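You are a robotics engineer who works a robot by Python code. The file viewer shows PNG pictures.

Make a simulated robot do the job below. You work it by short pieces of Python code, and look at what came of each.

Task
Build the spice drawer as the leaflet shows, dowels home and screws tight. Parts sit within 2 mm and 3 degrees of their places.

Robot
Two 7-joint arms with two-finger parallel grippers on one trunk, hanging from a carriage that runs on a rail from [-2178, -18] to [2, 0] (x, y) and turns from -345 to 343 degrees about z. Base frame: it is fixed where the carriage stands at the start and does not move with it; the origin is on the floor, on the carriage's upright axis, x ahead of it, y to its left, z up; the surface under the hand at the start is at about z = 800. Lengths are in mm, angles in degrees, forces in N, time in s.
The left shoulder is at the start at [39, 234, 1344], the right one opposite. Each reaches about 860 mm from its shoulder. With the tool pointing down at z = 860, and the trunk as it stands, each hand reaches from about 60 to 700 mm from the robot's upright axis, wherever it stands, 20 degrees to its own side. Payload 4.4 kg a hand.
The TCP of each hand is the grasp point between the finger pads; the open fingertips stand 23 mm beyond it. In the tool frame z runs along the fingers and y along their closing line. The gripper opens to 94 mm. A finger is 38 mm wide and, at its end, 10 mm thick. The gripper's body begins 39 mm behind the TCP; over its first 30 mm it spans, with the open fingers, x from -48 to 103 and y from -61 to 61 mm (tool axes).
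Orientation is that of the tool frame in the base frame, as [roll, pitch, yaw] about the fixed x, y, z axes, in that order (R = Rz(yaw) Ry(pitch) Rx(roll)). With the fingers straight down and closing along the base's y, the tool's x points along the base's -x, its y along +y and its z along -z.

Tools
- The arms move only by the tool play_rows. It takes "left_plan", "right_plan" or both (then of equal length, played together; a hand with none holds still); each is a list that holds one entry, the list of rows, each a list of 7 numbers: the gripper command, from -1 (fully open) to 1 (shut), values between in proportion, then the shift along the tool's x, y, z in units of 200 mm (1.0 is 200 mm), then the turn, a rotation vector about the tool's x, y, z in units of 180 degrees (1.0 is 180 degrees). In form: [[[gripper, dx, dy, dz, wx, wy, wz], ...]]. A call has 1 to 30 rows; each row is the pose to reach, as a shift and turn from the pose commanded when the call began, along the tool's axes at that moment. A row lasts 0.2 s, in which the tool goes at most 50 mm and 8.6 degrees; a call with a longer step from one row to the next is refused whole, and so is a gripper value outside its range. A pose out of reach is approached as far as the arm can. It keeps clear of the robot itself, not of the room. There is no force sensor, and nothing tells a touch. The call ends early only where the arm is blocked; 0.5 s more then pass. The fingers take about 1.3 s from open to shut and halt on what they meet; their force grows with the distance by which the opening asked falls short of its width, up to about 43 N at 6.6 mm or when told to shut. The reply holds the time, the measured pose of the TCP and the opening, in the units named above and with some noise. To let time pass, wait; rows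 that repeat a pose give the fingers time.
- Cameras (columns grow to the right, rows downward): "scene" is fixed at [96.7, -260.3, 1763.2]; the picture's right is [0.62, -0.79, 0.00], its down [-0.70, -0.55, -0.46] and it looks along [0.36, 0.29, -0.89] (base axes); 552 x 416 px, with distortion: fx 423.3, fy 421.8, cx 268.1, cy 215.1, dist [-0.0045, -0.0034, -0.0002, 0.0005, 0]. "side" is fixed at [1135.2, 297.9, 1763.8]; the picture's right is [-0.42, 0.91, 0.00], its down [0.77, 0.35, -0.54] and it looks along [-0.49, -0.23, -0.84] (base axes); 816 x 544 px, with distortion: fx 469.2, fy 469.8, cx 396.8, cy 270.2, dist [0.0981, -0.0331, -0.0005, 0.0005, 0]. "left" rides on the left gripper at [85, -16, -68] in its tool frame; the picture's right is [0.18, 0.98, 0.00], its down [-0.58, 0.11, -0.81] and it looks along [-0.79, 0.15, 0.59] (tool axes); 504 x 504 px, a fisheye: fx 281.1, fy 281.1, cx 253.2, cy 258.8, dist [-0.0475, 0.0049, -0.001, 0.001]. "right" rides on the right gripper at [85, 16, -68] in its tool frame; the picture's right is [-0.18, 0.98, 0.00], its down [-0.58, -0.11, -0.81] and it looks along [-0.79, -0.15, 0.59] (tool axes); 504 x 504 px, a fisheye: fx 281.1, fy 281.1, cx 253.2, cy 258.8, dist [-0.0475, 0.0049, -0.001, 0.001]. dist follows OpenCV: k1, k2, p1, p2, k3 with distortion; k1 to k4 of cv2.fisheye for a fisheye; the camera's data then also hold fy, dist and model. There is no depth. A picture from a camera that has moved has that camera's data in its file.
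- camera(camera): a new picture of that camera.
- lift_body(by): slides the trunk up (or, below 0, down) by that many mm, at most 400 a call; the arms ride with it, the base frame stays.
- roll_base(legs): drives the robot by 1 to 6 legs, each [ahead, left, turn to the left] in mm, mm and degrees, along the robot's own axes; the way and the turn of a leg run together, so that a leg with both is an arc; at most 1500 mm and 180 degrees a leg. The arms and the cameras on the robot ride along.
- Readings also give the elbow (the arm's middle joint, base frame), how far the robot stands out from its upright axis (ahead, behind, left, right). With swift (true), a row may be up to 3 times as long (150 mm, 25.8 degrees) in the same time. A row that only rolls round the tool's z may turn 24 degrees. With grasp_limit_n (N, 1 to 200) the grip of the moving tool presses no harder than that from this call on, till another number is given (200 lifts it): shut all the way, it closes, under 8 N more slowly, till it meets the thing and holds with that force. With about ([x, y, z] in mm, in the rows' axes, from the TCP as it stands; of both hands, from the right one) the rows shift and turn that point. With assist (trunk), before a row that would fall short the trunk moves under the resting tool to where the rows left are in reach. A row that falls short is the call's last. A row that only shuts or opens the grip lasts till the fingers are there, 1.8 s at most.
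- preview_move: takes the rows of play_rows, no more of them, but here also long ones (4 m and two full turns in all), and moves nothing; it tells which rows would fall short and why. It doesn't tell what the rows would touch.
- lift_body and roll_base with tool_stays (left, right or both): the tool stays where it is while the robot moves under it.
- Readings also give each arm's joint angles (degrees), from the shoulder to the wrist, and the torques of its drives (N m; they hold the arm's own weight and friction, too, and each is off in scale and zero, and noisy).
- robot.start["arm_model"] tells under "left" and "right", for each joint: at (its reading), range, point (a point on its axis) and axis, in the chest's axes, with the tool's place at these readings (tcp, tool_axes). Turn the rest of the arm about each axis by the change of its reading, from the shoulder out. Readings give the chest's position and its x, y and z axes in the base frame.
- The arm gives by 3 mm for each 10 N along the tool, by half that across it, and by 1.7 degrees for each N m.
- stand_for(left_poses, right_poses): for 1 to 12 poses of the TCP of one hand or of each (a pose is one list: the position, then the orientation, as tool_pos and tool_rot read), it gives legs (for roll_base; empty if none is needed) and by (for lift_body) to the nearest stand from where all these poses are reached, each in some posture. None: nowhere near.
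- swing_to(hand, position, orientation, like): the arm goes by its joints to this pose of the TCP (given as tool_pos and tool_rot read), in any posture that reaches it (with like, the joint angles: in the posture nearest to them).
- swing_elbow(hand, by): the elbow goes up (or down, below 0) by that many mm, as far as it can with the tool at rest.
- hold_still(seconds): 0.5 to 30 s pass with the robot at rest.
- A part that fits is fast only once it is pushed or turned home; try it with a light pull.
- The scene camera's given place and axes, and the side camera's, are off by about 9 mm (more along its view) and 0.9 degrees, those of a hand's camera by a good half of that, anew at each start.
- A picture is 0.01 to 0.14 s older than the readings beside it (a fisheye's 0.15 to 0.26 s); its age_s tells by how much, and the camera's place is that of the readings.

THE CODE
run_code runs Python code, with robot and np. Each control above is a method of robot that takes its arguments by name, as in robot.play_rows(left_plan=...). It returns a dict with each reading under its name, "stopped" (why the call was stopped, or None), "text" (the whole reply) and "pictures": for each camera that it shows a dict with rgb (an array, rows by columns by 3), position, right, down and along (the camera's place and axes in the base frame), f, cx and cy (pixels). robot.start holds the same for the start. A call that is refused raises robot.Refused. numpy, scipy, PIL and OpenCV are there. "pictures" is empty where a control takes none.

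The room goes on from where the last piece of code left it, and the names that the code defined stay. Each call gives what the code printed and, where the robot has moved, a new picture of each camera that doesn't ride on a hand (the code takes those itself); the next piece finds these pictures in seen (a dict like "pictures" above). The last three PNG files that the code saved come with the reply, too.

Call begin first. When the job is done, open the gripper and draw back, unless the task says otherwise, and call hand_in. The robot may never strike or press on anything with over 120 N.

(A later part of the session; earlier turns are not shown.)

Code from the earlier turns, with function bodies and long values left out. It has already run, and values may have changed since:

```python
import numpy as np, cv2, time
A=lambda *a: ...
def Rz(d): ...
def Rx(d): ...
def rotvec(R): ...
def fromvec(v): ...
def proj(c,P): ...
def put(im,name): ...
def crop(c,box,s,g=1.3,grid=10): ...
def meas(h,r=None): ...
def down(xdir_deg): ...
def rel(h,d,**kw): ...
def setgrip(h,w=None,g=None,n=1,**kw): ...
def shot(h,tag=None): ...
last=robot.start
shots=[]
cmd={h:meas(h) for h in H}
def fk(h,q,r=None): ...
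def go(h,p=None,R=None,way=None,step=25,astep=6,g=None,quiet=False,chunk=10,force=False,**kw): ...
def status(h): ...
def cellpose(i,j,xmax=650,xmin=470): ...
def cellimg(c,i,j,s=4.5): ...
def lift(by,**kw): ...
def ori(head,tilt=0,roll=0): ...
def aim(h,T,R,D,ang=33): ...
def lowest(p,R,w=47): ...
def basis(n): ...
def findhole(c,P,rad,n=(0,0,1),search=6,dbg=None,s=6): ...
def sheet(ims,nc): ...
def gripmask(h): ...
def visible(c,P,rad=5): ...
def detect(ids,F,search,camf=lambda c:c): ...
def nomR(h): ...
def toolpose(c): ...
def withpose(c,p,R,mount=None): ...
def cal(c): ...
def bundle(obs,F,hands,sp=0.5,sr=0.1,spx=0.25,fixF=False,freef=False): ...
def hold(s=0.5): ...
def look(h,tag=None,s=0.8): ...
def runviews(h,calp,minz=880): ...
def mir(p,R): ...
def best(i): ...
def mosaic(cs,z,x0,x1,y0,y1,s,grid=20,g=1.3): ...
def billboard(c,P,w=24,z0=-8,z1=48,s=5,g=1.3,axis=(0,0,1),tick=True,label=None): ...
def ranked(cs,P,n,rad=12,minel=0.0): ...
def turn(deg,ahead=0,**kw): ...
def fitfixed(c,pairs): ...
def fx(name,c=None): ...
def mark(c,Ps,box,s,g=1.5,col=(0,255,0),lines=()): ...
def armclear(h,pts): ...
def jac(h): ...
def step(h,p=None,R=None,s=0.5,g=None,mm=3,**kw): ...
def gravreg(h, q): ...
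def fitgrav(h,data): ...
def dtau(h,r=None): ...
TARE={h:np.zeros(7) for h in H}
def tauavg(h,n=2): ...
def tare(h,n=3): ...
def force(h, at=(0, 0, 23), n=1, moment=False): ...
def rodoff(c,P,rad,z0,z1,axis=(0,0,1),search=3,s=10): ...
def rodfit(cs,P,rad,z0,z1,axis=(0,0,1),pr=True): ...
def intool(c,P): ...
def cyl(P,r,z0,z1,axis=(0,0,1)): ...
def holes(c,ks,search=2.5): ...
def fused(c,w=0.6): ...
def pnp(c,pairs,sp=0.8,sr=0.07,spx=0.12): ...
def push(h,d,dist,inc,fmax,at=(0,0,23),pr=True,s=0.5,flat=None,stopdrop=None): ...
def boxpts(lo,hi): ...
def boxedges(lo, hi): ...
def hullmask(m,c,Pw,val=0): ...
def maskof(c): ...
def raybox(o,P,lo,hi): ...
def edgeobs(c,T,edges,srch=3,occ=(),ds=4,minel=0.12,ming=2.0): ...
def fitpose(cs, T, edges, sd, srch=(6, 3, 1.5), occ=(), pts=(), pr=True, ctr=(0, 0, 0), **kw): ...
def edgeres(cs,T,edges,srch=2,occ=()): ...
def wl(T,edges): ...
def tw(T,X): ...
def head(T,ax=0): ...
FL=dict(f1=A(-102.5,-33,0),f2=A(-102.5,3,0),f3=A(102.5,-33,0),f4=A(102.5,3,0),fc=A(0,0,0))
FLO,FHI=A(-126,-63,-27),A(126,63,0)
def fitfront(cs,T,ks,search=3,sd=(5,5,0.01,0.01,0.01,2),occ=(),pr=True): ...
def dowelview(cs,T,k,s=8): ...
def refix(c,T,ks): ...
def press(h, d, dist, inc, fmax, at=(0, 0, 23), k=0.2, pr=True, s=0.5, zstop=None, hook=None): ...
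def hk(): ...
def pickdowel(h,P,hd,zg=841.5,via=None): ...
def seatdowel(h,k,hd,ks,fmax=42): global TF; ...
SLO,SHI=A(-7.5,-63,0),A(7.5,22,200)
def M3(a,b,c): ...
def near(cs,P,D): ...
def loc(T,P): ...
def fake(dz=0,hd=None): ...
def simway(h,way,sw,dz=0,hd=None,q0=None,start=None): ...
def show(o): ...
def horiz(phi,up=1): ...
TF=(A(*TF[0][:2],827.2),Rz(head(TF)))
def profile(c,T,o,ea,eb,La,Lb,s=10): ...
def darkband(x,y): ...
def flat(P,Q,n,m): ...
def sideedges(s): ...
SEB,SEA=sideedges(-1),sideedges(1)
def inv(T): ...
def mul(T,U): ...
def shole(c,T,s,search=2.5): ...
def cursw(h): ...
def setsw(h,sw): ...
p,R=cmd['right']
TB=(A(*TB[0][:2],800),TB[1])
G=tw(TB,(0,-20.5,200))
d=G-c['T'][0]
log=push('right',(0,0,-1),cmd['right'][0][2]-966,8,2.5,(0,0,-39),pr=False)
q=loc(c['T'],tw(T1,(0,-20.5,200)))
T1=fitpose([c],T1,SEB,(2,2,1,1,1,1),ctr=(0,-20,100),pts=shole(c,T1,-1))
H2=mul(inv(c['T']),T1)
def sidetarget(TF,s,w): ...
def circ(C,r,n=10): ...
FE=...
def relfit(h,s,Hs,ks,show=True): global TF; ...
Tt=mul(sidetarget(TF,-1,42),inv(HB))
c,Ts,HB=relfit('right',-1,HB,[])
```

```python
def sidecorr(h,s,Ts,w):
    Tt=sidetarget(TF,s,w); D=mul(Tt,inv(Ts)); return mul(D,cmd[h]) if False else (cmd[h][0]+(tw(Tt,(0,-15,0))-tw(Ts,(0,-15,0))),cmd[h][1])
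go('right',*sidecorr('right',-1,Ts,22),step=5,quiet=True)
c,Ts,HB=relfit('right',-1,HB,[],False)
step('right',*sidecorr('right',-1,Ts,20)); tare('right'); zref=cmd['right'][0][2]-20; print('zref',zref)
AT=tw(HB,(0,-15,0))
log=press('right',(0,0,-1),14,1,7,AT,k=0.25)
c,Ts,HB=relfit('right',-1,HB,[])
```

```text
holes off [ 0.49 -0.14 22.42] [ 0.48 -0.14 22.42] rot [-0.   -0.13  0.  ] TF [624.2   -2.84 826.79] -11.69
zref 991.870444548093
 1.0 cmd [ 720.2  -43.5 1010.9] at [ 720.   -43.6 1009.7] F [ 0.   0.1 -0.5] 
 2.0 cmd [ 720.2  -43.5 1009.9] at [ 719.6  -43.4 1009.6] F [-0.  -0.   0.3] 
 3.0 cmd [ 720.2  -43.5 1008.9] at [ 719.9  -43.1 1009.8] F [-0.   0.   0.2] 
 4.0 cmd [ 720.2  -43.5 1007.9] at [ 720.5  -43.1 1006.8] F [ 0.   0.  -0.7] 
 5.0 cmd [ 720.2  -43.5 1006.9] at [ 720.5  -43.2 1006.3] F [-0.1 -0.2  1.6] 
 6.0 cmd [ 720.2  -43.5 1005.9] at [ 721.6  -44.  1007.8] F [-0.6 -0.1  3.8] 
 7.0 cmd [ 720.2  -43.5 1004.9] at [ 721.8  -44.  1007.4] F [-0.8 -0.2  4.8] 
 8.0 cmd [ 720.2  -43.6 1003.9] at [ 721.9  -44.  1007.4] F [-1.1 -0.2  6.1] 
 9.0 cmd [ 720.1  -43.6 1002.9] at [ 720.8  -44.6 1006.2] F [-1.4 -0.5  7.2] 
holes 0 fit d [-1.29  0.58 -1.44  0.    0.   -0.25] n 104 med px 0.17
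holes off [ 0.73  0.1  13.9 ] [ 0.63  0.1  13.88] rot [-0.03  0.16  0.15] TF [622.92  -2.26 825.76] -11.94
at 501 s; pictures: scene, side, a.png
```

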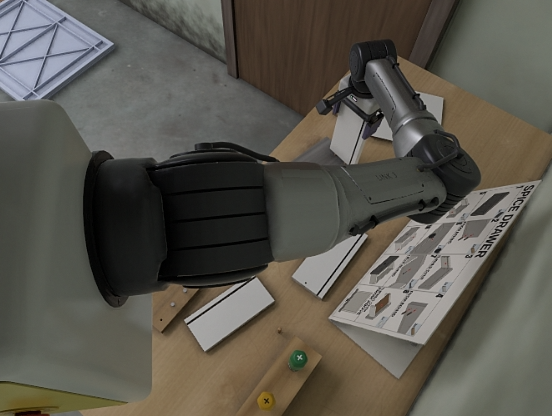

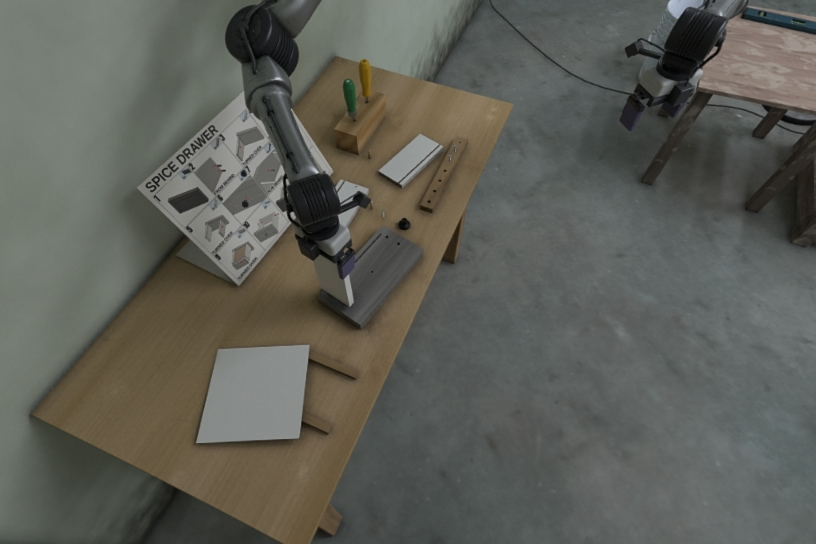

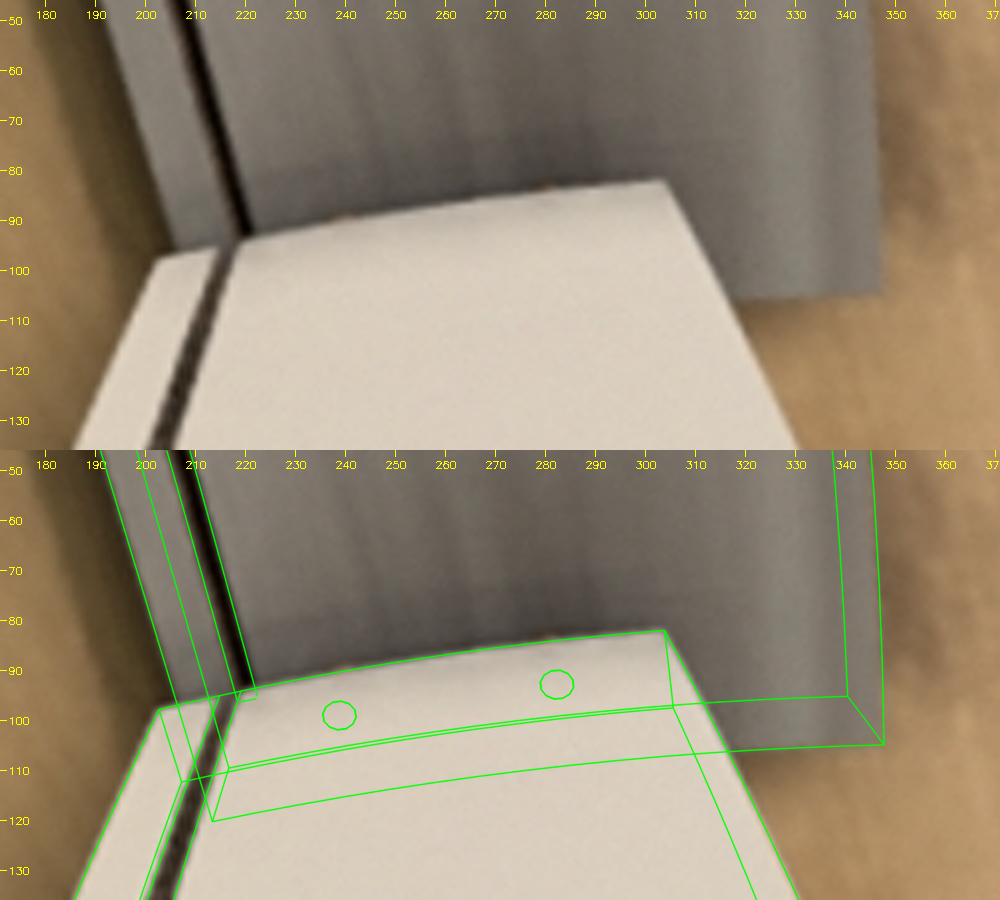

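```python
def gapfit(h,s,Hs):
    c=cal(shot(h)); shots.pop(); c['open']=last[h+'_opening']; Ts=mul(c['T'],Hs); E=SEB if s<0 else SEA
    Ts=fitpose([c],Ts,E,(1.5,1.5,3,.5,.5,.5),ctr=(0,-20,170),pts=shole(c,Ts,s,4),srch=(4,1.5),pr=False)
    T2=fitfront([c],(A(*TF[0][:2],827.2),Rz(head(TF))),[],sd=(3,3,1,.01,.01,1),occ=[(Ts,SLO,SHI)],pr=False)
    r=mul(inv(sidetarget(T2,s,0)),Ts)
    return 'gap %s rot %s inhand %.1f front %s'%((tw(r,(0,-15,0))-A(0,-15,0)).round(1),rotvec(r[1]).round(1),mul(inv(c['T']),Ts)[0][2],T2[0][:2].round(1))
log=press('right',(0,0,-1),24,2,45,AT,k=0.3,hook=lambda:gapfit('right',-1,HB))
```

```text
2.0 cmd [ 719.9  -43.7 1000.9] at [ 720.5  -43.7 1005.9] F [-1.4 -0.7 10.5] gap [ 0.1  0.1 14.3] rot [-0.   0.1 -0. ] inhand 164.7 front [623.9  -2.5]
 4.0 cmd [719.7 -43.8 998.9] at [ 721.2  -43.4 1004.6] F [-1.9 -0.5 12.3] gap [ 0.3  0.1 13.4] rot [-0.   0.2  0. ] inhand 164.7 front [624.1  -2.3]
 6.0 cmd [719.4 -43.9 996.9] at [ 720.9  -43.4 1004.2] F [-1.6 -0.7 14.9] gap [ 0.1  0.1 13.1] rot [0.  0.1 0. ] inhand 164.7 front [624.3  -2.9]
 8.0 cmd [719.1 -44.  994.9] at [ 722.   -43.5 1003.2] F [-2.5 -0.8 19.4] gap [ 0.2  0.1 12.4] rot [0.  0.2 0. ] inhand 164.7 front [624.7  -2.9]
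10.0 cmd [718.5 -44.2 992.9] at [ 722.   -43.6 1004.4] F [-2.9 -1.  21.4] gap [ 0.1  0.1 12. ] rot [-0.   0.2  0. ] inhand 164.7 front [624.6  -3.1]
12.0 cmd [717.9 -44.4 990.9] at [ 722.   -43.1 1003.2] F [-3.1 -0.7 24. ] gap [ 0.2  0.1 11.2] rot [0.  0.2 0. ] inhand 164.7 front [624.8  -2.1]
14.0 cmd [717.1 -44.5 988.9] at [ 721.2  -44.3 1002.9] F [-2.2 -0.9 26.1] gap [ 0.1  0.1 10.7] rot [0.1 0.  0. ] inhand 164.7 front [624.1  -2.6]
16.0 cmd [716.7 -44.7 986.9] at [ 721.   -43.6 1002. ] F [-2.5 -1.  29.4] gap [ 0.2  0.  10.1] rot [0.  0.1 0. ] inhand 164.7 front [623.8  -2.2]
18.0 cmd [716.1 -45.  984.9] at [ 721.   -43.7 1001.5] F [-2.7 -0.8 31.9] gap [0.3 0.1 9.5] rot [0.1 0.1 0. ] inhand 164.7 front [623.5  -2.7]
20.0 cmd [715.5 -45.1 982.9] at [ 721.1  -43.6 1001.6] F [-3.2 -0.9 34.5] gap [0.2 0.1 8.9] rot [0.  0.1 0. ] inhand 164.7 front [624.5  -2.9]
22.0 cmd [714.8 -45.4 980.9] at [ 721.1  -43.7 1001.1] F [-3.2 -0.6 36.9] gap [0.2 0.1 8.5] rot [0.1 0.1 0. ] inhand 164.7 front [624.6  -2.9]
24.0 cmd [714.  -45.5 978.9] at [721.3 -44.5 999.4] F [-3.1 -1.3 39.1] gap [0.2 0.1 8.1] rot [-0.  0.  0.] inhand 164.6 front [624.4  -3.1]
at 513 s; pictures: scene, side
```

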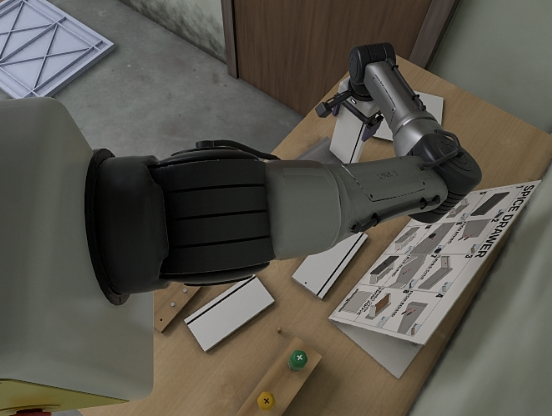

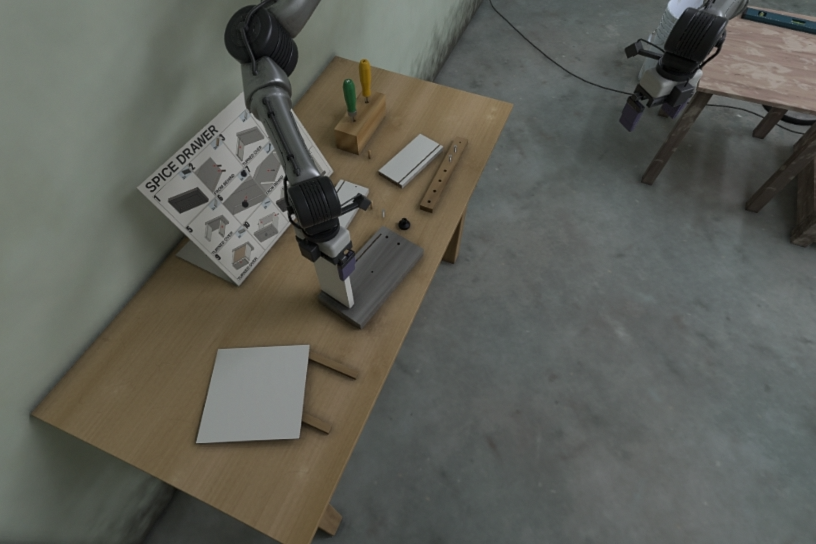

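```python
d=tauavg('right',3)-TARE['right']; f=force('right',AT); P,Q,pts,ax=fk('right',last['right_joint angles']); J=np.cross(ax,P+Q@AT-pts)/1000
print(d,-J@f)
log=press('right',(0,0,-1),30,2.5,72,AT,k=0.3,hook=lambda:gapfit('right',-1,HB))
```

```text
[-15.9   -9.01 -10.35  -5.83  -0.55   0.79   0.15] [-15.48 -10.05 -10.34  -5.58  -0.64   0.73   0.02]
 2.5 cmd [713.3 -45.8 976.4] at [721.8 -43.5 998.5] F [-3.1 -1.2 42.3] gap [0.2 0.  7.5] rot [0.1 0.1 0. ] inhand 164.5 front [624.   -2.1]
 5.0 cmd [712.5 -46.1 973.9] at [720.8 -43.5 997.5] F [-2.4 -0.8 42.7] gap [0.2 0.  6.7] rot [0.2 0.  0. ] inhand 163.3 front [623.9  -2.5]
 7.5 cmd [712.  -46.2 971.4] at [720.9 -44.3 995.3] F [-1.9 -0.8 44.2] gap [0.2 0.1 5.9] rot [ 0.1 -0.  -0. ] inhand 161.9 front [624.6  -3. ]
10.0 cmd [711.7 -46.4 968.9] at [722.5 -43.2 994.1] F [-2.  -0.7 45.1] gap [0.2 0.  5.7] rot [ 0.2  0.  -0.1] inhand 160.9 front [625.   -2.2]
12.5 cmd [711.2 -46.5 966.4] at [722.4 -43.2 994. ] F [-2.1 -1.2 49.8] gap [0.2 0.  5.6] rot [ 0.2  0.  -0.1] inhand 160.9 front [625.   -2.2]
15.0 cmd [710.8 -46.8 963.9] at [722.5 -44.3 991.4] F [-3.  -1.4 52.8] gap [ 0.3 -0.   4.7] rot [ 0.1  0.  -0.1] inhand 160.9 front [625.   -1.9]
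17.5 cmd [710.1 -47.1 961.4] at [721.4 -44.5 991.3] F [-3.3 -1.  57.4] gap [ 0.3 -0.   4. ] rot [ 0.1  0.1 -0.1] inhand 160.9 front [624.   -2.7]
MSG ['stopped in row 1 (right hand): the arm was blocked; the commanded pose is now the measured one']
R [718.4 -43.5 990.9] err [ 9.1  3.8 32. ] rerr [ 0.  -1.   0.1] open 85.0 q [ 25  56 -35  74  61 -76  61] sw 76 elb [ 490 -264 1241]
Traceback (most recent call last):
  File "code60", line 3, in <module>
    log=press('right',(0,0,-1),30,2.5,72,AT,k=0.3,hook=lambda:gapfit('right',-1,HB))
Stop: ['stopped in row 1 (right hand): the arm was blocked; the commanded pose is now the measured one']
at 521 s; pictures: scene, side
```

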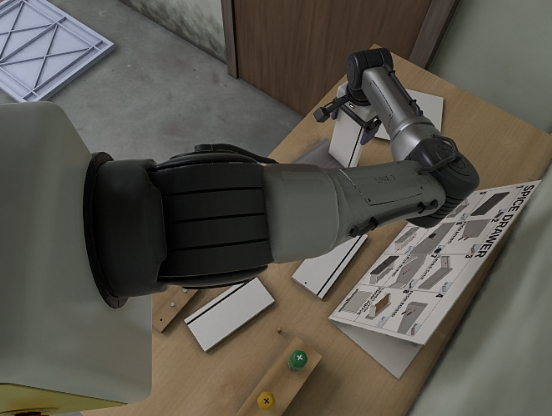

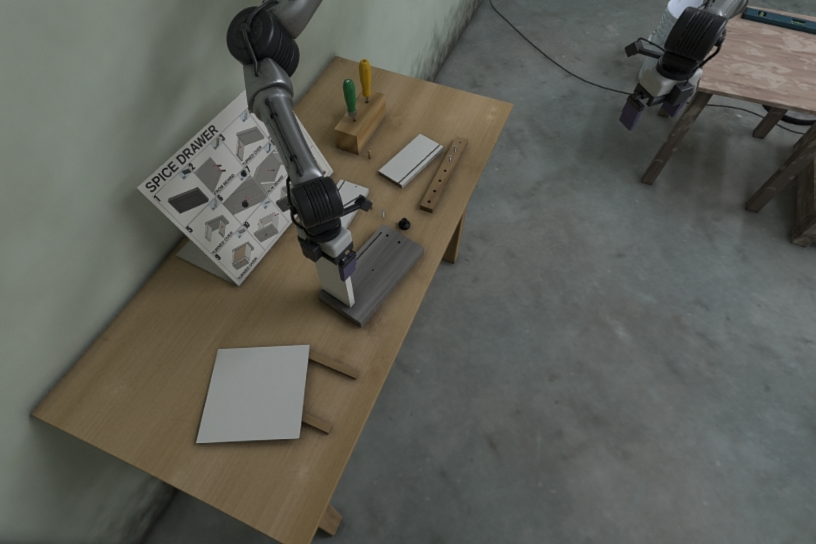

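```python
hold(1); cmd['right']=meas('right'); print(force('right',AT,n=2,moment=True)); status('right')
HB=(A(HB[0][0],HB[0][1],160.9),HB[1])
c=cal(look('right')); Ts=mul(c['T'],HB); Ts=fitpose([c],Ts,SEB,(2,2,2,1,1,1),ctr=(0,-20,170),pts=shole(c,Ts,-1,4),srch=(6,3,1.5))
T2=fitfront([c],(A(*TF[0][:2],827.2),Rz(head(TF))),[],sd=(8,8,1,.01,.01,2),occ=[(Ts,SLO,SHI)]); T2=fitfront([c],T2,[],sd=(8,8,1,.01,.01,2),occ=[(Ts,SLO,SHI)])
r=mul(inv(sidetarget(T2,-1,0)),Ts); print(T2[0],head(T2),tw(r,(0,-15,0))-A(0,-15,0),rotvec(r[1]),rotvec(Ts[1]))
put(mark(c,[],(130,20,400,200),4,1.2,lines=wl(Ts,SEB)+wl(T2,FE)),'a.png')
```

```text
[-0.65 -1.44  6.02  0.28 -0.02  0.03]
R [718.3 -43.4 990.9] err [0. 0. 0.] rerr [0. 0. 0.] open 85.0 q [ 25  56 -35  73  61 -76  61] sw 76 elb [ 492 -267 1242]
fit d [-0.37  0.17  0.15  0.09  0.93  0.08] n 162 med px 0.06
holes 0 fit d [-2.05 -0.65 -0.86 -0.    0.    0.24] n 100 med px 0.08
holes 0 fit d [ 0.02 -0.01 -0.03 -0.    0.    0.01] n 100 med px 0.09
[620.89  -2.92 826.31] -11.702679718956439 [ 0.23 -0.01  3.53] [ 0.06  0.02 -0.09] [  0.06   0.01 -11.79]
at 524 s; pictures: scene, side, a.png
```

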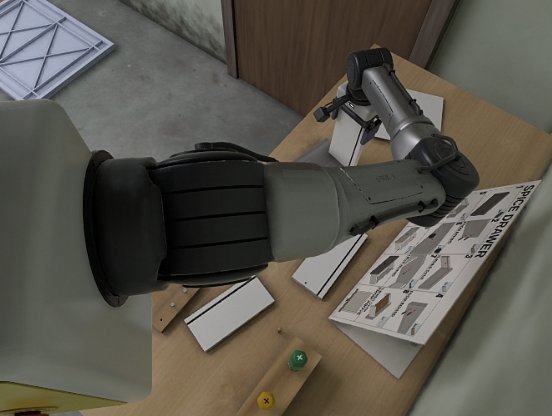

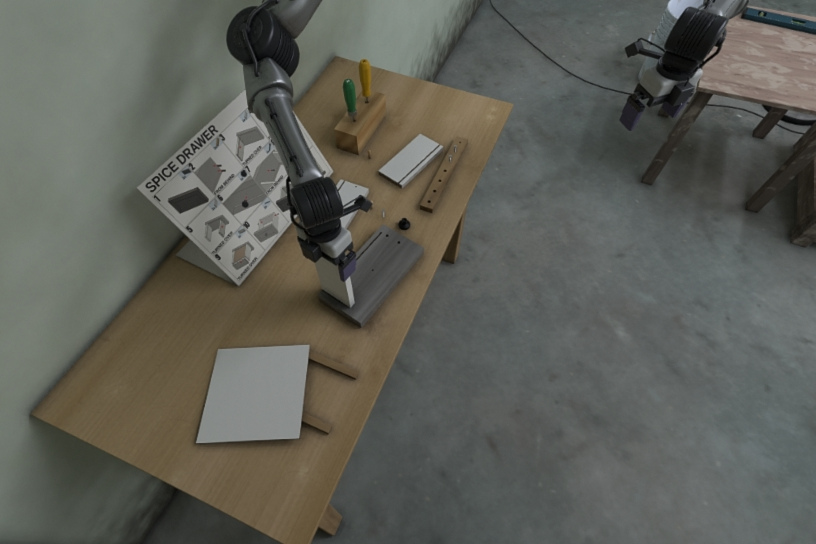

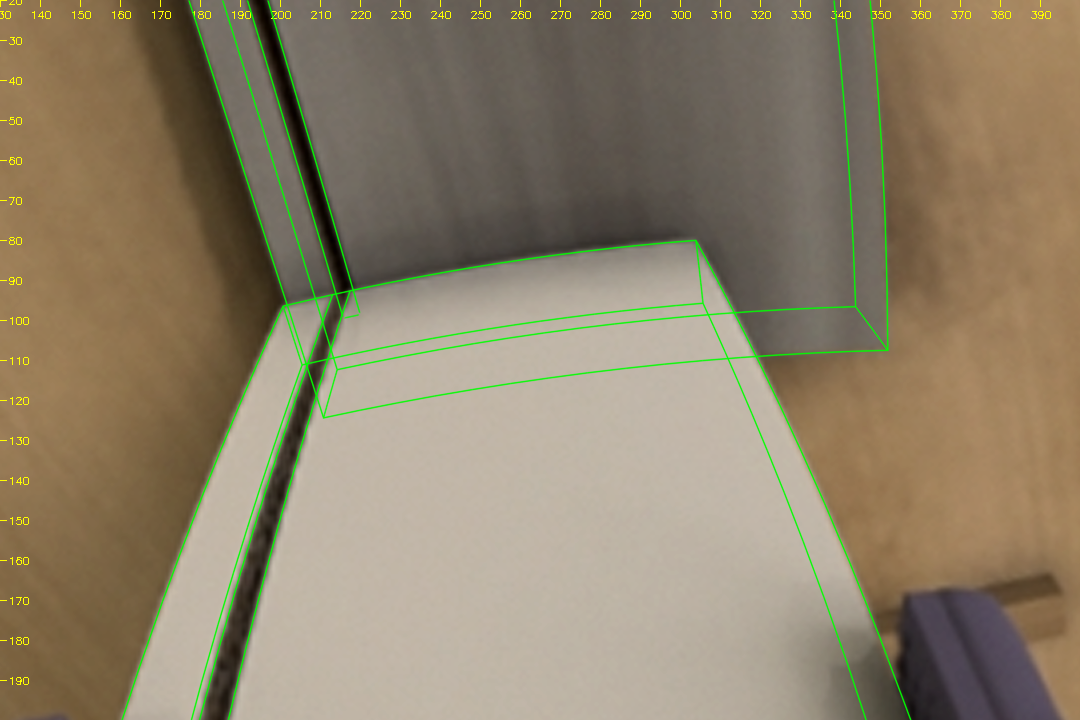

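```python
TF=(A(*T2[0][:2],827.2),Rz(head(T2)))
step('right',cmd['right'][0]+A(0.8,0,2.5)); print(force('right',AT,n=2,moment=True))
def carry(h,T0,keys,step_=12,ast=4,**kw):
    # the held thing goes from pose T0 through the key poses; the tool follows rigidly
    Hh=mul(inv(T0),cmd[h]); way=[]; p,R=T0
    for p1,R1 in keys:
        w=rotvec(R.T@R1); n=max(1,int(np.ceil(np.linalg.norm(p1-p)/step_)),int(np.ceil(np.linalg.norm(w)/ast)))
        way+=[mul((p+(p1-p)*i/n,R@fromvec(w*i/n)),Hh) for i in range(1,n+1)]; p,R=p1,R1
    go(h,way=way,step=45,astep=8,**kw); return keys[-1]
h0=head(TF)
TF=carry('right',TF,[(A(650,12,827.2),Rz(h0+15))],5,2); hold(); print(force('right',AT,moment=True))
TF=carry('right',TF,[(A(650,12,827.2),Rz(h0+90))],5,3); hold(); print(force('right',AT,moment=True))
```

```text
[-0.32 -2.33  1.91  0.48 -0.29  0.04]
R [753.8  -3.5 992.1] err [-1.5 -1.8 -1.3] rerr [-0.1  0.1 -0.1] open 85.0 q [ 36  49 -39  60  59 -77  41] sw 70 elb [ 505 -202 1236]
[-0.26 -0.05  1.32 -0.29  0.   -0.01]
R [689.5 108.8 992.4] err [-1.  -1.4 -1. ] rerr [0.1 0.1 0. ] open 85.0 q [ 42  43 -52  67  60 -78 -18] sw 71 elb [ 510 -155 1233]
[-0.1  -2.44  1.28  0.04 -0.6  -0.06]
at 535 s; pictures: scene, side
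```

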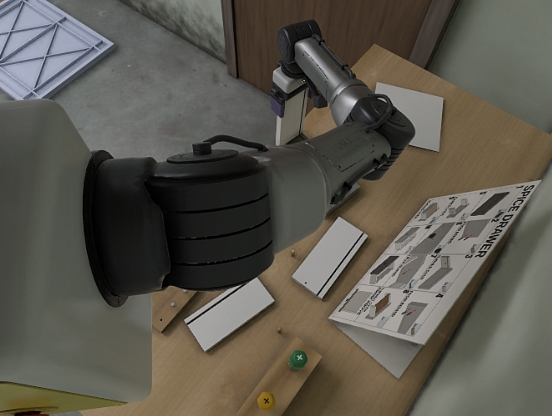

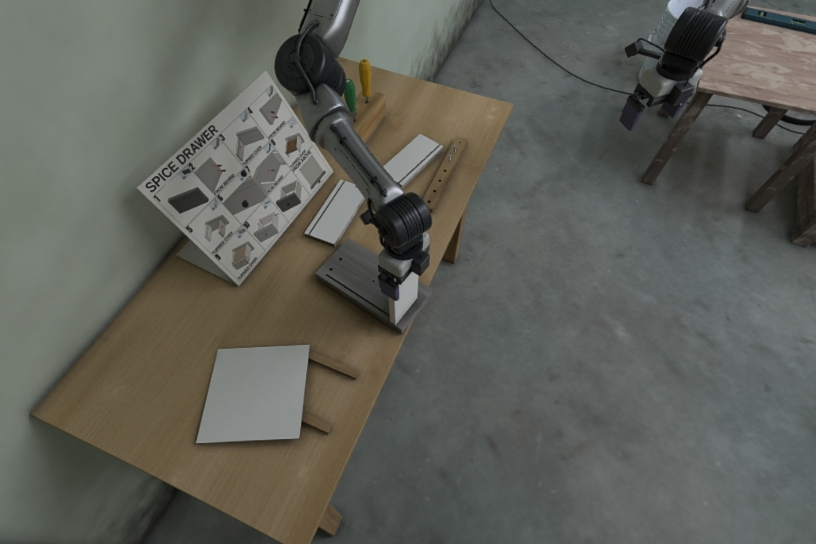

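```python
TF=carry('right',TF,[(A(650,12,827.2),Rz(180))],5,3)
TF=carry('right',TF,[(A(645,-40,827.2),Rz(180)),(A(615,-40,827.2),Rz(180))],5,3); hold(); print(force('right',AT,moment=True))
setgrip('right',94,quiet=True); rel('right',(0,0,75),step=10)
print(last['trunk travel left (down, up)'])
```

```text
R [544.3  30.8 992.3] err [-1.3 -0.9 -1.1] rerr [ 0.   0.3 -0.1] open 85.0 q [ 35  62 -66 104  61 -71 -93] sw 90 elb [ 503 -271 1273]
R [509.6 -19.8 990.3] err [-1.   0.5 -3.1] rerr [ 0.2  0.2 -0. ] open 85.0 q [ 29  69 -67 113  58 -67 -89] sw 98 elb [ 497 -314 1297]
[ 1.41  1.31 -0.99 -0.31 -0.29 -0.05]
R [ 506.9  -23.1 1067.4] err [-3.7 -2.8 -1. ] rerr [ 0.2  0.2 -0. ] open 93.9 q [ 33  75 -63 122  64 -73 -87] sw 96 elb [ 500 -330 1335]
[-571.0, 199.0]
at 551 s; pictures: scene, side
```

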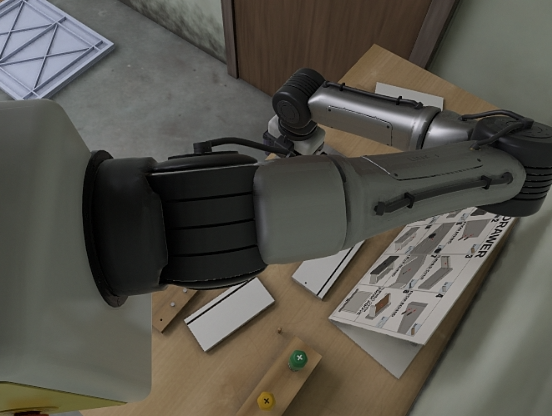

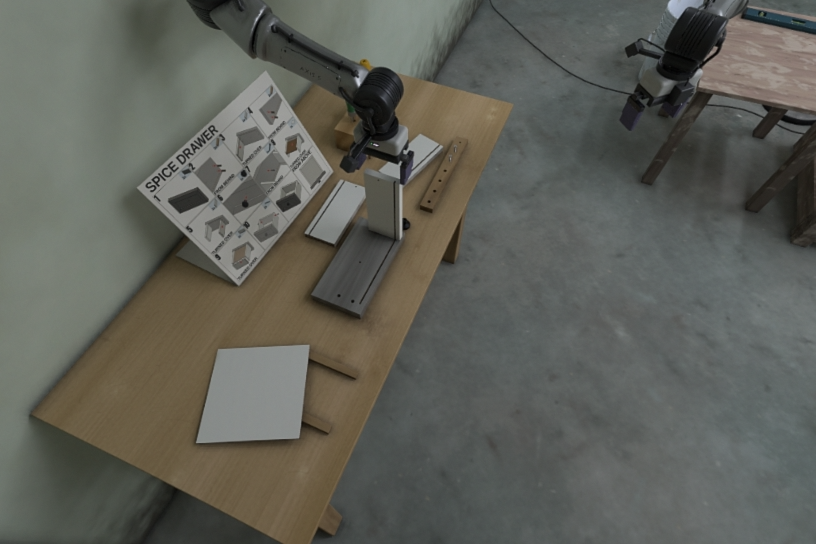

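```python
def resync(h,d=(0,0,3),n=6):
    p0,R0=cmd[h]; E=[]
    for i in range(n):
        step(h,p0+A(d)*(1-i%2),R0,s=0.5,mm=10); c=shot(h); shots.pop(); p,R=toolpose(c); E.append(np.r_[p-cmd[h][0],rotvec(R@cmd[h][1].T)])
    e=np.mean(E,0); cmd[h]=(cmd[h][0]+e[:3],fromvec(e[3:])@cmd[h][1]); print('resync',e.round(2),np.std(E,0)[:3].round(2))
lift(190); turn(25)
go('right',(510,-20,1130),down(0),step=20)
go('right',(510,-20,1075),down(0),step=15); resync('right')
c=fused(look('right'))
Ts=sidetarget(TF,-1,3.5); Ts=fitpose([c],Ts,SEB,(5,5,1,.2,.2,2),ctr=(0,-20,170),pts=shole(c,Ts,-1,4),srch=(8,3,1.5))
TF=fitfront([c],mul(Ts,(A(-102.5,0,-3.5),np.eye(3))),['fc'],sd=(3,3,1,.1,.1,2),occ=[(Ts,SLO,SHI)]); r=mul(inv(sidetarget(TF,-1,0)),Ts); print(TF[0],head(TF),tw(r,(0,-15,0))-A(0,-15,0),rotvec(r[1]))
put(mark(c,[],(100,0,400,260),3,1.2,lines=wl(Ts,SEB)+wl(TF,FE)),'a.png')
```

```text
L [ 160.8  447.7 1273.2] err [-1.5  0.  -2.1] rerr [0. 0. 0.] open 94.0 q [  39   41  -56  114   55 -100   58] sw 63 elb [-159  498 1402]
R [ 508.5  -21.  1256.4] err [-2.1 -0.7 -2. ] rerr [ 0.2  0.2 -0. ] open 93.9 q [ 35  75 -65 122  64 -73 -87] sw 97 elb [ 503 -328 1528]
['time: 555.8', 'trunk travel left (down, up): [-760.0, 10.0]', 'robot x, y, heading: [-3.4, -4.2, 70.6]', 'stands out: [485.0, 94.0, 542.0, 664.0]', 'chest position: [-1.6, -0.7, 1622.0]', 'chest axes: [[0.3364, 0.9417, 0.0], [-0.9417, 0.3364, 0.0003], [0.0003, -0.0001, 1.0]]']
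L [ -45.5  473.3 1274.4] err [0. 0. 0.] rerr [0. 0. 0.] open 94.0 q [  39   41  -56  114   55 -100   58] sw 63 elb [-353  381 1399]
R [ 469.9  198.3 1257.1] err [0. 0. 0.] rerr [0. 0. 0.] open 93.9 q [ 35  75 -65 122  64 -73 -87] sw 97 elb [ 593  -82 1528]
R [ 508.9  -20.2 1129.5] err [-1.1 -0.2 -0.5] rerr [ 0.1 -0.1  0.1] open 93.9 q [  8  88 -80 115  37 -33 -52] sw 149 elb [ 589 -157 1579]
R [ 509.4  -20.6 1075.3] err [-0.6 -0.6  0.3] rerr [ 0.  -0.1  0.2] open 93.9 q [  8  80 -80 106  36 -31 -53] sw 149 elb [ 582 -147 1530]
resync [ 0.04 -0.72 -0.4  -0.01 -0.11  0.18] [0.36 0.32 0.61]
fit d [-2.98 -2.14 -0.53  0.13  0.12  0.14] n 267 med px 0.09
holes 0 fit d [-0.01  0.06  0.13  0.01 -0.01 -0.02] n 103 med px 0.11
[611.71 -41.41 826.54] -179.8814486033288 [-0.    0.11  3.38] [ 0.01 -0.01  0.02]
at 569 s; pictures: scene, side, a.png
```

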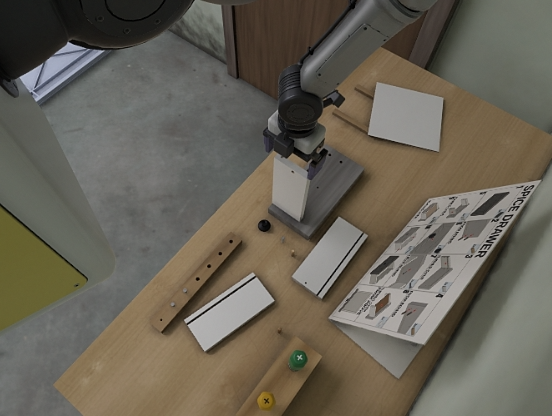

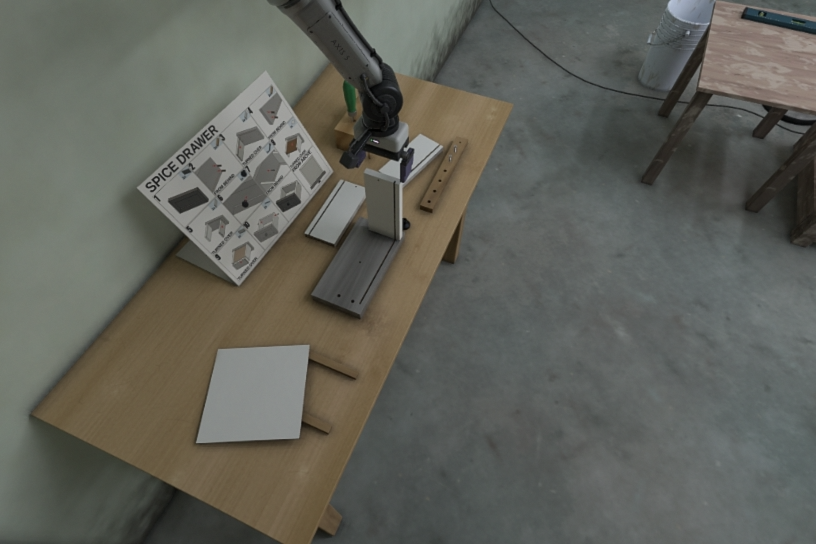

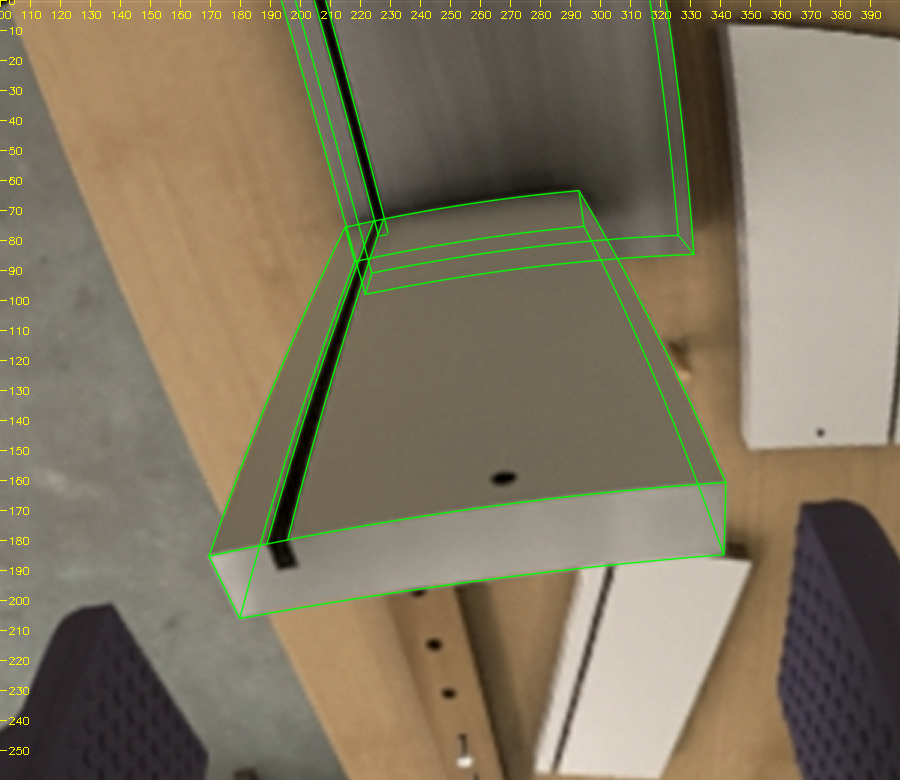

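```python
G=tw(Ts,(0,-20.5,200)); d=G-c['T'][0]
go('right',cmd['right'][0]+A(d[0],d[1],d[2]+28),down(head(Ts)+180),step=5,quiet=True)
rel('right',(0,0,-63),step=6,quiet=True); tare('right')
log=push('right',(0,0,-1),7,1,1.5,(0,0,-39),pr=False); print([round(l[1],1) for l in log],cmd['right'][0])
setgrip('right',g=1,grasp_limit_n=20); HB=(A(0,20.5,161.),HB[1]); pc0=cmd['right'][0].copy()
def lagh(h): return 'lag %.1f '%np.linalg.norm(meas(h)[0]-cmd[h][0])
log=press('right',(0,0,-1),16,2,50,(0,0,-39),k=0.25,hook=lambda:lagh('right'))
```

```text
[np.float64(0.7), np.float64(-0.3), np.float64(0.2), np.float64(0.2), np.float64(0.9), np.float64(2.8)] [509.44 -21.68 989.23]
R [510.1 -21.1 991.3] err [0.7 0.6 2.1] rerr [-0.  -0.2 -0.3] open 84.9 q [  7  68 -81  89  36 -26 -56] sw 149 elb [ 560 -134 1456]
 2.0 cmd [509.4 -21.6 987.2] at [510.2 -21.1 991.3] F [-0.4  0.5  8.5] lag 4.2 
 4.0 cmd [509.4 -21.6 985.2] at [510.3 -21.1 991.3] F [-1.6  0.2 13.3] lag 6.2 
 6.0 cmd [509.2 -21.6 983.2] at [510.4 -21.1 991.3] F [-2.8  0.1 18.4] lag 8.2 
 8.0 cmd [508.7 -21.6 981.2] at [509.9 -20.5 992. ] F [-4.4 -0.8 26.4] lag 10.9 
10.0 cmd [507.8 -21.7 979.2] at [509.9 -20.4 991.9] F [-4.  -1.4 33.5] lag 12.9 
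12.0 cmd [506.9 -22.  977.2] at [509.9 -20.4 991.9] F [-4.2 -0.7 40.1] lag 15.1 
14.0 cmd [506.  -22.2 975.2] at [509.7 -20.4 991.9] F [-2.8 -1.1 44. ] lag 17.2 
16.0 cmd [505.5 -22.4 973.2] at [509.8 -20.3 991.9] F [-3.1 -1.4 46.8] lag 19.3
at 588 s; pictures: scene, side
```

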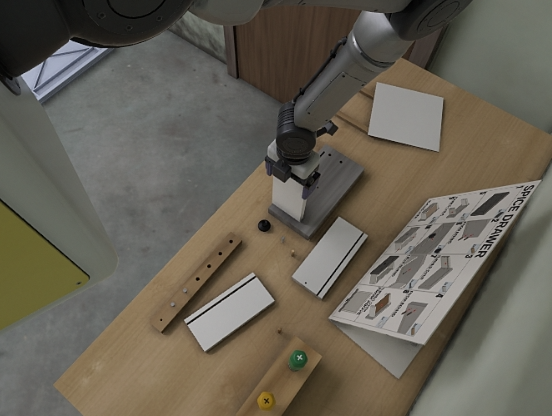

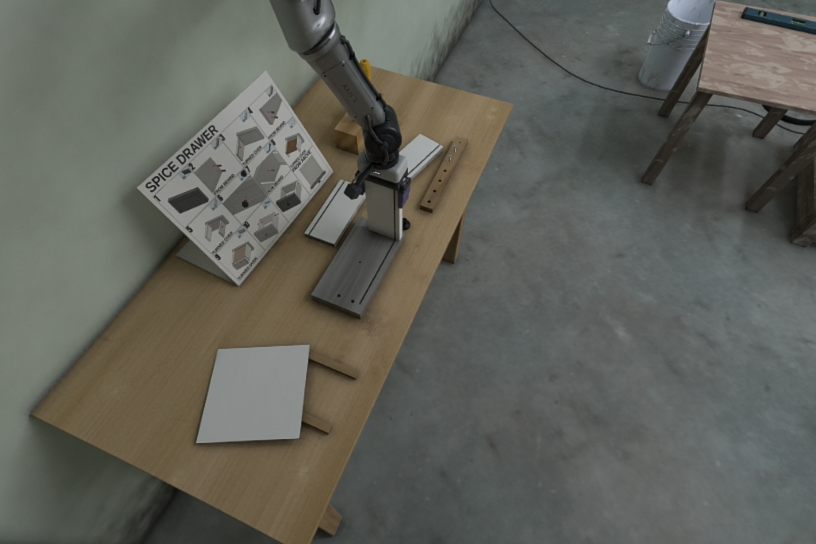

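```python
log=press('right',(0,0,-1),12,2,82,(0,0,-39),k=0.2,hook=lambda:lagh('right')+gapfit('right',-1,HB)[:50]+str(last['chest position']))
```

```text
2.0 cmd [505.  -22.6 971.2] at [509.8 -20.4 991.8] F [-3.8 -0.7 54.6] lag 21.2 gap [0.3 0.2 3.3] rot [ 0.  -0.1  0.2] inhand 160.[-0.3, -0.1, 1623.1]
MSG ['stopped in row 1 (right hand): the arm was blocked; the commanded pose is now the measured one']
R [504.4 -20.2 991. ] err [ 0.   2.5 21.8] rerr [-0.1 -0.1 -0.3] open 85.0 q [  6  68 -81  90  36 -26 -56] sw 149 elb [ 559 -131 1458]
Traceback (most recent call last):
  File "code66", line 1, in <module>
    log=press('right',(0,0,-1),12,2,82,(0,0,-39),k=0.2,hook=lambda:lagh('right')+gapfit('right',-1,HB)[:50]+str(last['chest position']))
Stop: ['stopped in row 1 (right hand): the arm was blocked; the commanded pose is now the measured one']
at 590 s; pictures: scene, side
```

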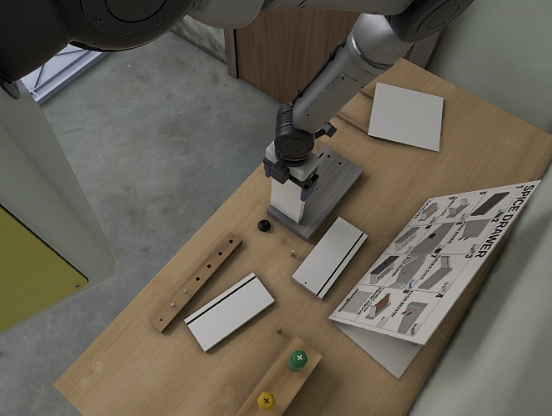

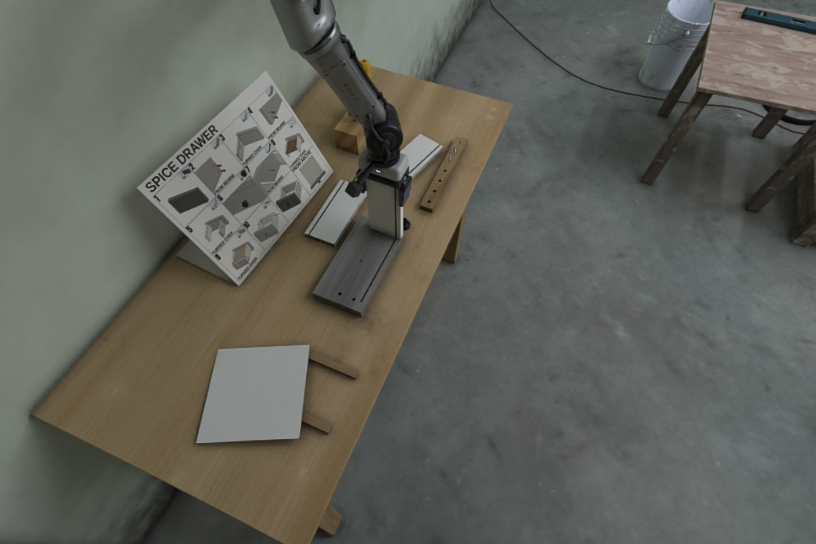

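```python
hold(1); cmd['right']=meas('right'); AT=A(0,5.5,161.); print(force('right',AT,n=2,moment=True))
c=cal(look('right')); Ts=fitpose([c],mul(c['T'],HB),SEB,(2,2,2,1,1,1),ctr=(0,-20,170),pts=shole(c,Ts,-1,4)[:0],srch=(6,3,1.5)); HB=mul(inv(c['T']),Ts)
TF=fitfront([c],mul(Ts,(A(-102.5,0,-3.3),np.eye(3))),['fc'],sd=(3,3,1,.1,.1,2),occ=[(Ts,SLO,SHI)]); print(TF[0],head(TF),rotvec(Ts[1]@Rz(180)),gapfit('right',-1,HB))
pc0,Rc0=cmd['right'][0].copy(),cmd['right'][1].copy()
log=press('right',(0,0,-1),18,2,43,(0,0,-39),k=0.2,pr=False); print(log[-1],cmd['right'][0]-pc0)
pc1=cmd['right'][0].copy()
def rock(dy,ang=0):
    step('right',pc1+A(0,dy,0),Rx(ang)@Rc0,mm=1.5); w=force('right',AT,moment=True); print('dy',dy,ang,w.round(1),rotvec(meas('right')[1]@Rc0.T).round(1),gapfit('right',-1,HB))
for dy in (1,2,0,-1,-2,0): rock(dy)
```

```text
[-2.97 -0.85  8.05  0.16 -0.47 -0.01]
fit d [ 0.16 -0.3   0.21  0.08  0.22  0.52] n 161 med px 0.08
holes 0 fit d [ 0.36 -0.19  0.35  0.01 -0.01 -0.2 ] n 104 med px 0.07
[607.55 -41.69 826.77] -179.98096463906762 [0.01 0.18 0.21] gap [0.4 0.2 3.1] rot [-0.  -0.2  0.2] inhand 160.8 front [607.5 -41.7]
(16, np.float64(47.96111707151234), array([-3.7 , -0.79, 47.96]), array([504.5, -20.1, 990.9])) [ -4.74  -1.37 -16.  ]
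dy 1 0 [-4.  -2.1 49.2  0.6 -0.7  0. ] [0. 0. 0.] gap [0.3 0.2 3.1] rot [-0.  -0.2  0.2] inhand 160.8 front [607.6 -41.6]
dy 2 0 [-3.1 -2.5 49.3  0.4 -0.3  0. ] [0. 0. 0.] gap [0.3 0.2 3.2] rot [ 0.  -0.1  0.2] inhand 160.6 front [607.5 -41.5]
dy 0 0 [-4.4 -0.1 50.6  0.1 -0.8  0. ] [0. 0. 0.] gap [0.3 0.2 3.1] rot [-0.  -0.2  0.2] inhand 160.8 front [607.6 -41.6]
dy -1 0 [-4.9  0.9 52.5 -0.2 -0.8  0.1] [0. 0. 0.] gap [0.3 0.2 3.2] rot [-0.  -0.2  0.2] inhand 160.6 front [607.6 -41.7]
dy -2 0 [-3.   1.2 48.8  0.1 -0.5  0. ] [ 0.1 -0.   0. ] gap [0.3 0.2 3.2] rot [-0.1 -0.1  0.2] inhand 160.6 front [607.5 -41.5]
dy 0 0 [-4.6 -1.  49.   0.3 -0.7  0. ] [0. 0. 0.] gap [0.3 0.2 3.1] rot [-0.  -0.2  0.2] inhand 160.7 front [607.7 -41.6]
at 605 s; pictures: scene, side
```

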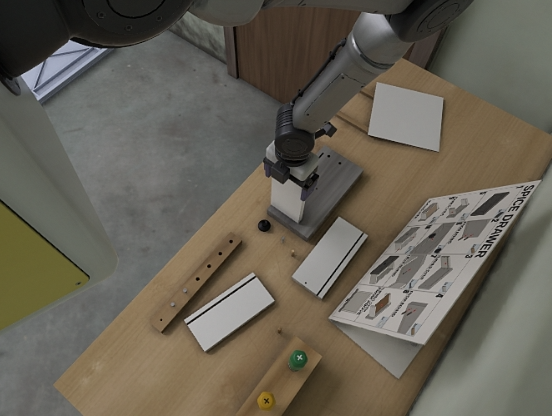

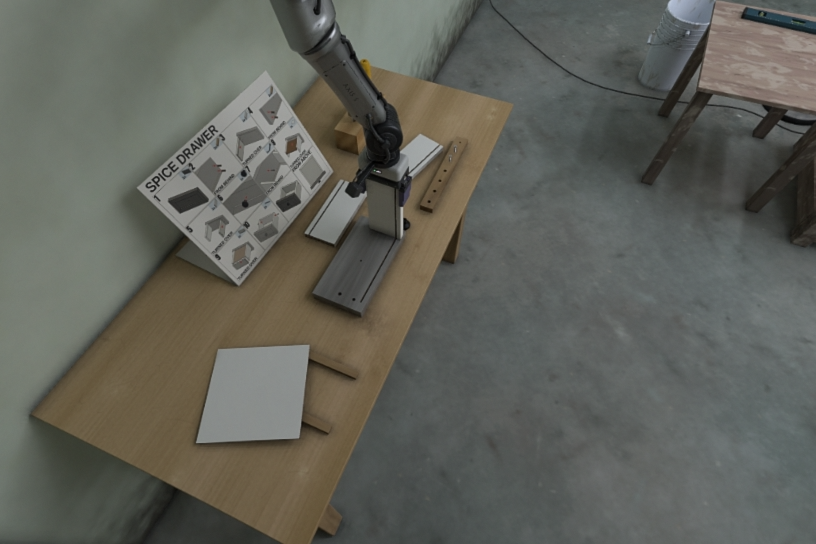

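```python
for dy in (4,7,0,-4,-8,0,7,0,-8,0): rock(dy)
```

```text
dy 4 0 [-3.9 -5.6 49.   1.  -0.3  0. ] [-0.2  0.1 -0. ] gap [0.3 0.1 3. ] rot [ 0.2 -0.2  0.2] inhand 160.8 front [606.9 -41.3]
dy 7 0 [ -5.1 -10.3  50.6   2.2  -1.2  -0. ] [-0.3  0.1 -0. ] gap [0.3 0.1 3.1] rot [ 0.3 -0.2  0.2] inhand 160.7 front [606.2 -40.9]
dy 0 0 [-3.1 -0.8 48.   0.4 -0.6 -0. ] [0.  0.1 0. ] gap [0.3 0.2 3. ] rot [-0.  -0.2  0.3] inhand 160.6 front [607.  -41.3]
dy -4 0 [-2.3  4.9 47.7 -0.9  0.1  0. ] [0.2 0.1 0.1] gap [0.2 0.2 3.1] rot [-0.2 -0.2  0.3] inhand 160.5 front [607.5 -41.5]
dy -8 0 [-3.   8.2 47.3 -1.3 -0.5 -0.1] [0.3 0.1 0.1] gap [0.3 0.2 2.8] rot [-0.3 -0.1  0.2] inhand 160.7 front [607.6 -41.1]
dy 0 0 [-3.   0.2 48.6 -0.1 -0.2  0.1] [0.1 0.1 0.1] gap [0.2 0.2 2.7] rot [-0.1 -0.2  0.2] inhand 160.8 front [607.6 -41.5]
dy 7 0 [-5.7 -9.4 49.6  2.1 -1.4 -0.1] [-0.3  0.1  0.1] gap [0.3 0.2 2.6] rot [ 0.3 -0.2  0.2] inhand 160.7 front [608.6 -42.3]
dy 0 0 [-2.8 -0.5 49.4  0.1 -0.   0. ] [0.  0.1 0.1] gap [0.4 0.2 2.5] rot [-0.  -0.2  0.3] inhand 160.7 front [607.2 -41.6]
dy -8 0 [-3.6  8.  48.4 -1.  -0.8 -0.1] [ 0.3 -0.   0. ] gap [0.3 0.2 2.5] rot [-0.3 -0.2  0.3] inhand 160.6 front [607.2 -42. ]
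dy 0 0 [-3.9 -0.2 49.5  0.4 -0.8 -0. ] [ 0.1  0.1 -0.1] gap [0.3 0.1 2.2] rot [-0.1 -0.2  0.2] inhand 160.8 front [607.  -41.5]
at 621 s; pictures: scene, side
```

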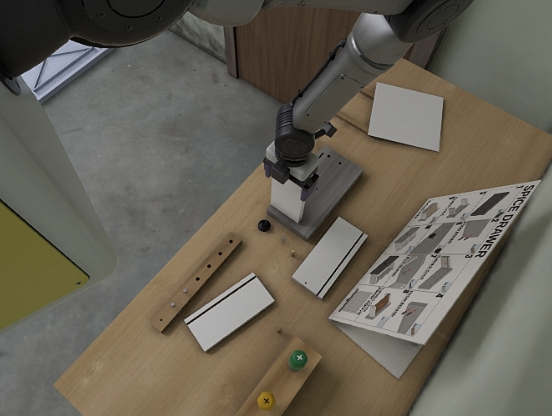

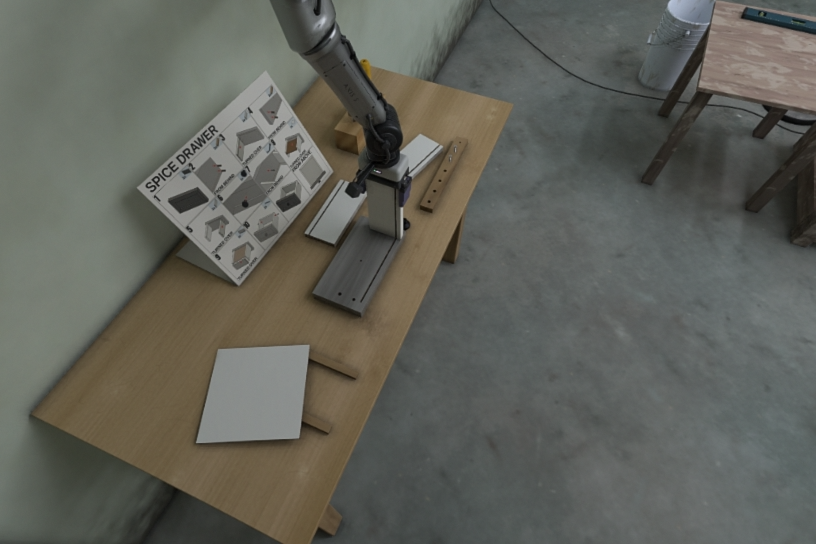

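```python
def rockhome(h,s,pc1,Rc0,vdir,n,amp=(7,-8.5),ftar=49):
    global TF
    AT=A(0,0,161.)
    for i in range(n):
        ms=[]
        for a in amp:
            step(h,pc1+vdir*a,Rc0,mm=2); ms.append(force(h,AT,moment=True)[:3].round())
        step(h,pc1,Rc0,mm=2); f=force(h,(0,0,-39),n=2); print(i,f.round(1),ms[0],ms[1],gapfit(h,s,HB))
        pc1=pc1+A(0,0,-1)*np.clip((ftar-f[2])/2.7,-0.6,0.6)
    return pc1
pc1=rockhome('right',-1,pc1,Rc0,A(0,1,0),8)
```

```text
0 [-3.3 -0.3 45.9] [-5. -9. 49.] [-4.  9. 45.] gap [0.3 0.2 1.9] rot [-0.1 -0.2  0.2] inhand 160.7 front [607.2 -41.4]
1 [-3.3 -0.5 46. ] [-4. -9. 48.] [-4. 10. 48.] gap [0.3 0.2 1.7] rot [-0.1 -0.2  0.2] inhand 160.6 front [606.6 -41.6]
2 [-3.7 -0.5 47.1] [-4. -9. 49.] [-3.  9. 46.] gap [0.2 0.2 1.7] rot [-0.1 -0.1  0.3] inhand 160.2 front [606.8 -41.6]
3 [-5.2 -1.2 49.6] [ -5. -10.  50.] [-4. 10. 48.] gap [0.3 0.2 1.1] rot [-0.1 -0.2  0.3] inhand 160.3 front [607.6 -41.1]
4 [-3.9 -0.5 47. ] [-4. -9. 48.] [-3.  9. 44.] gap [0.3 0.2 0.7] rot [-0.1 -0.1  0.2] inhand 160.4 front [608.  -41.1]
5 [-4.7 -0.5 49.7] [-4. -8. 49.] [-4. 10. 45.] gap [0.3 0.2 0.7] rot [-0.1 -0.2  0.3] inhand 160.1 front [607.6 -41.8]
6 [-3.9 -0.7 46.5] [ -5. -10.  48.] [-2. 12. 46.] gap [0.3 0.2 0.7] rot [-0.  -0.1  0.3] inhand 160.0 front [607.7 -41.7]
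7 [-3.9 -0.7 47. ] [ -6. -10.  52.] [-4. 12. 49.] gap [0.2 0.2 0.8] rot [-0.  -0.1  0.3] inhand 160.0 front [607.8 -41.6]
at 669 s; pictures: scene, side
```

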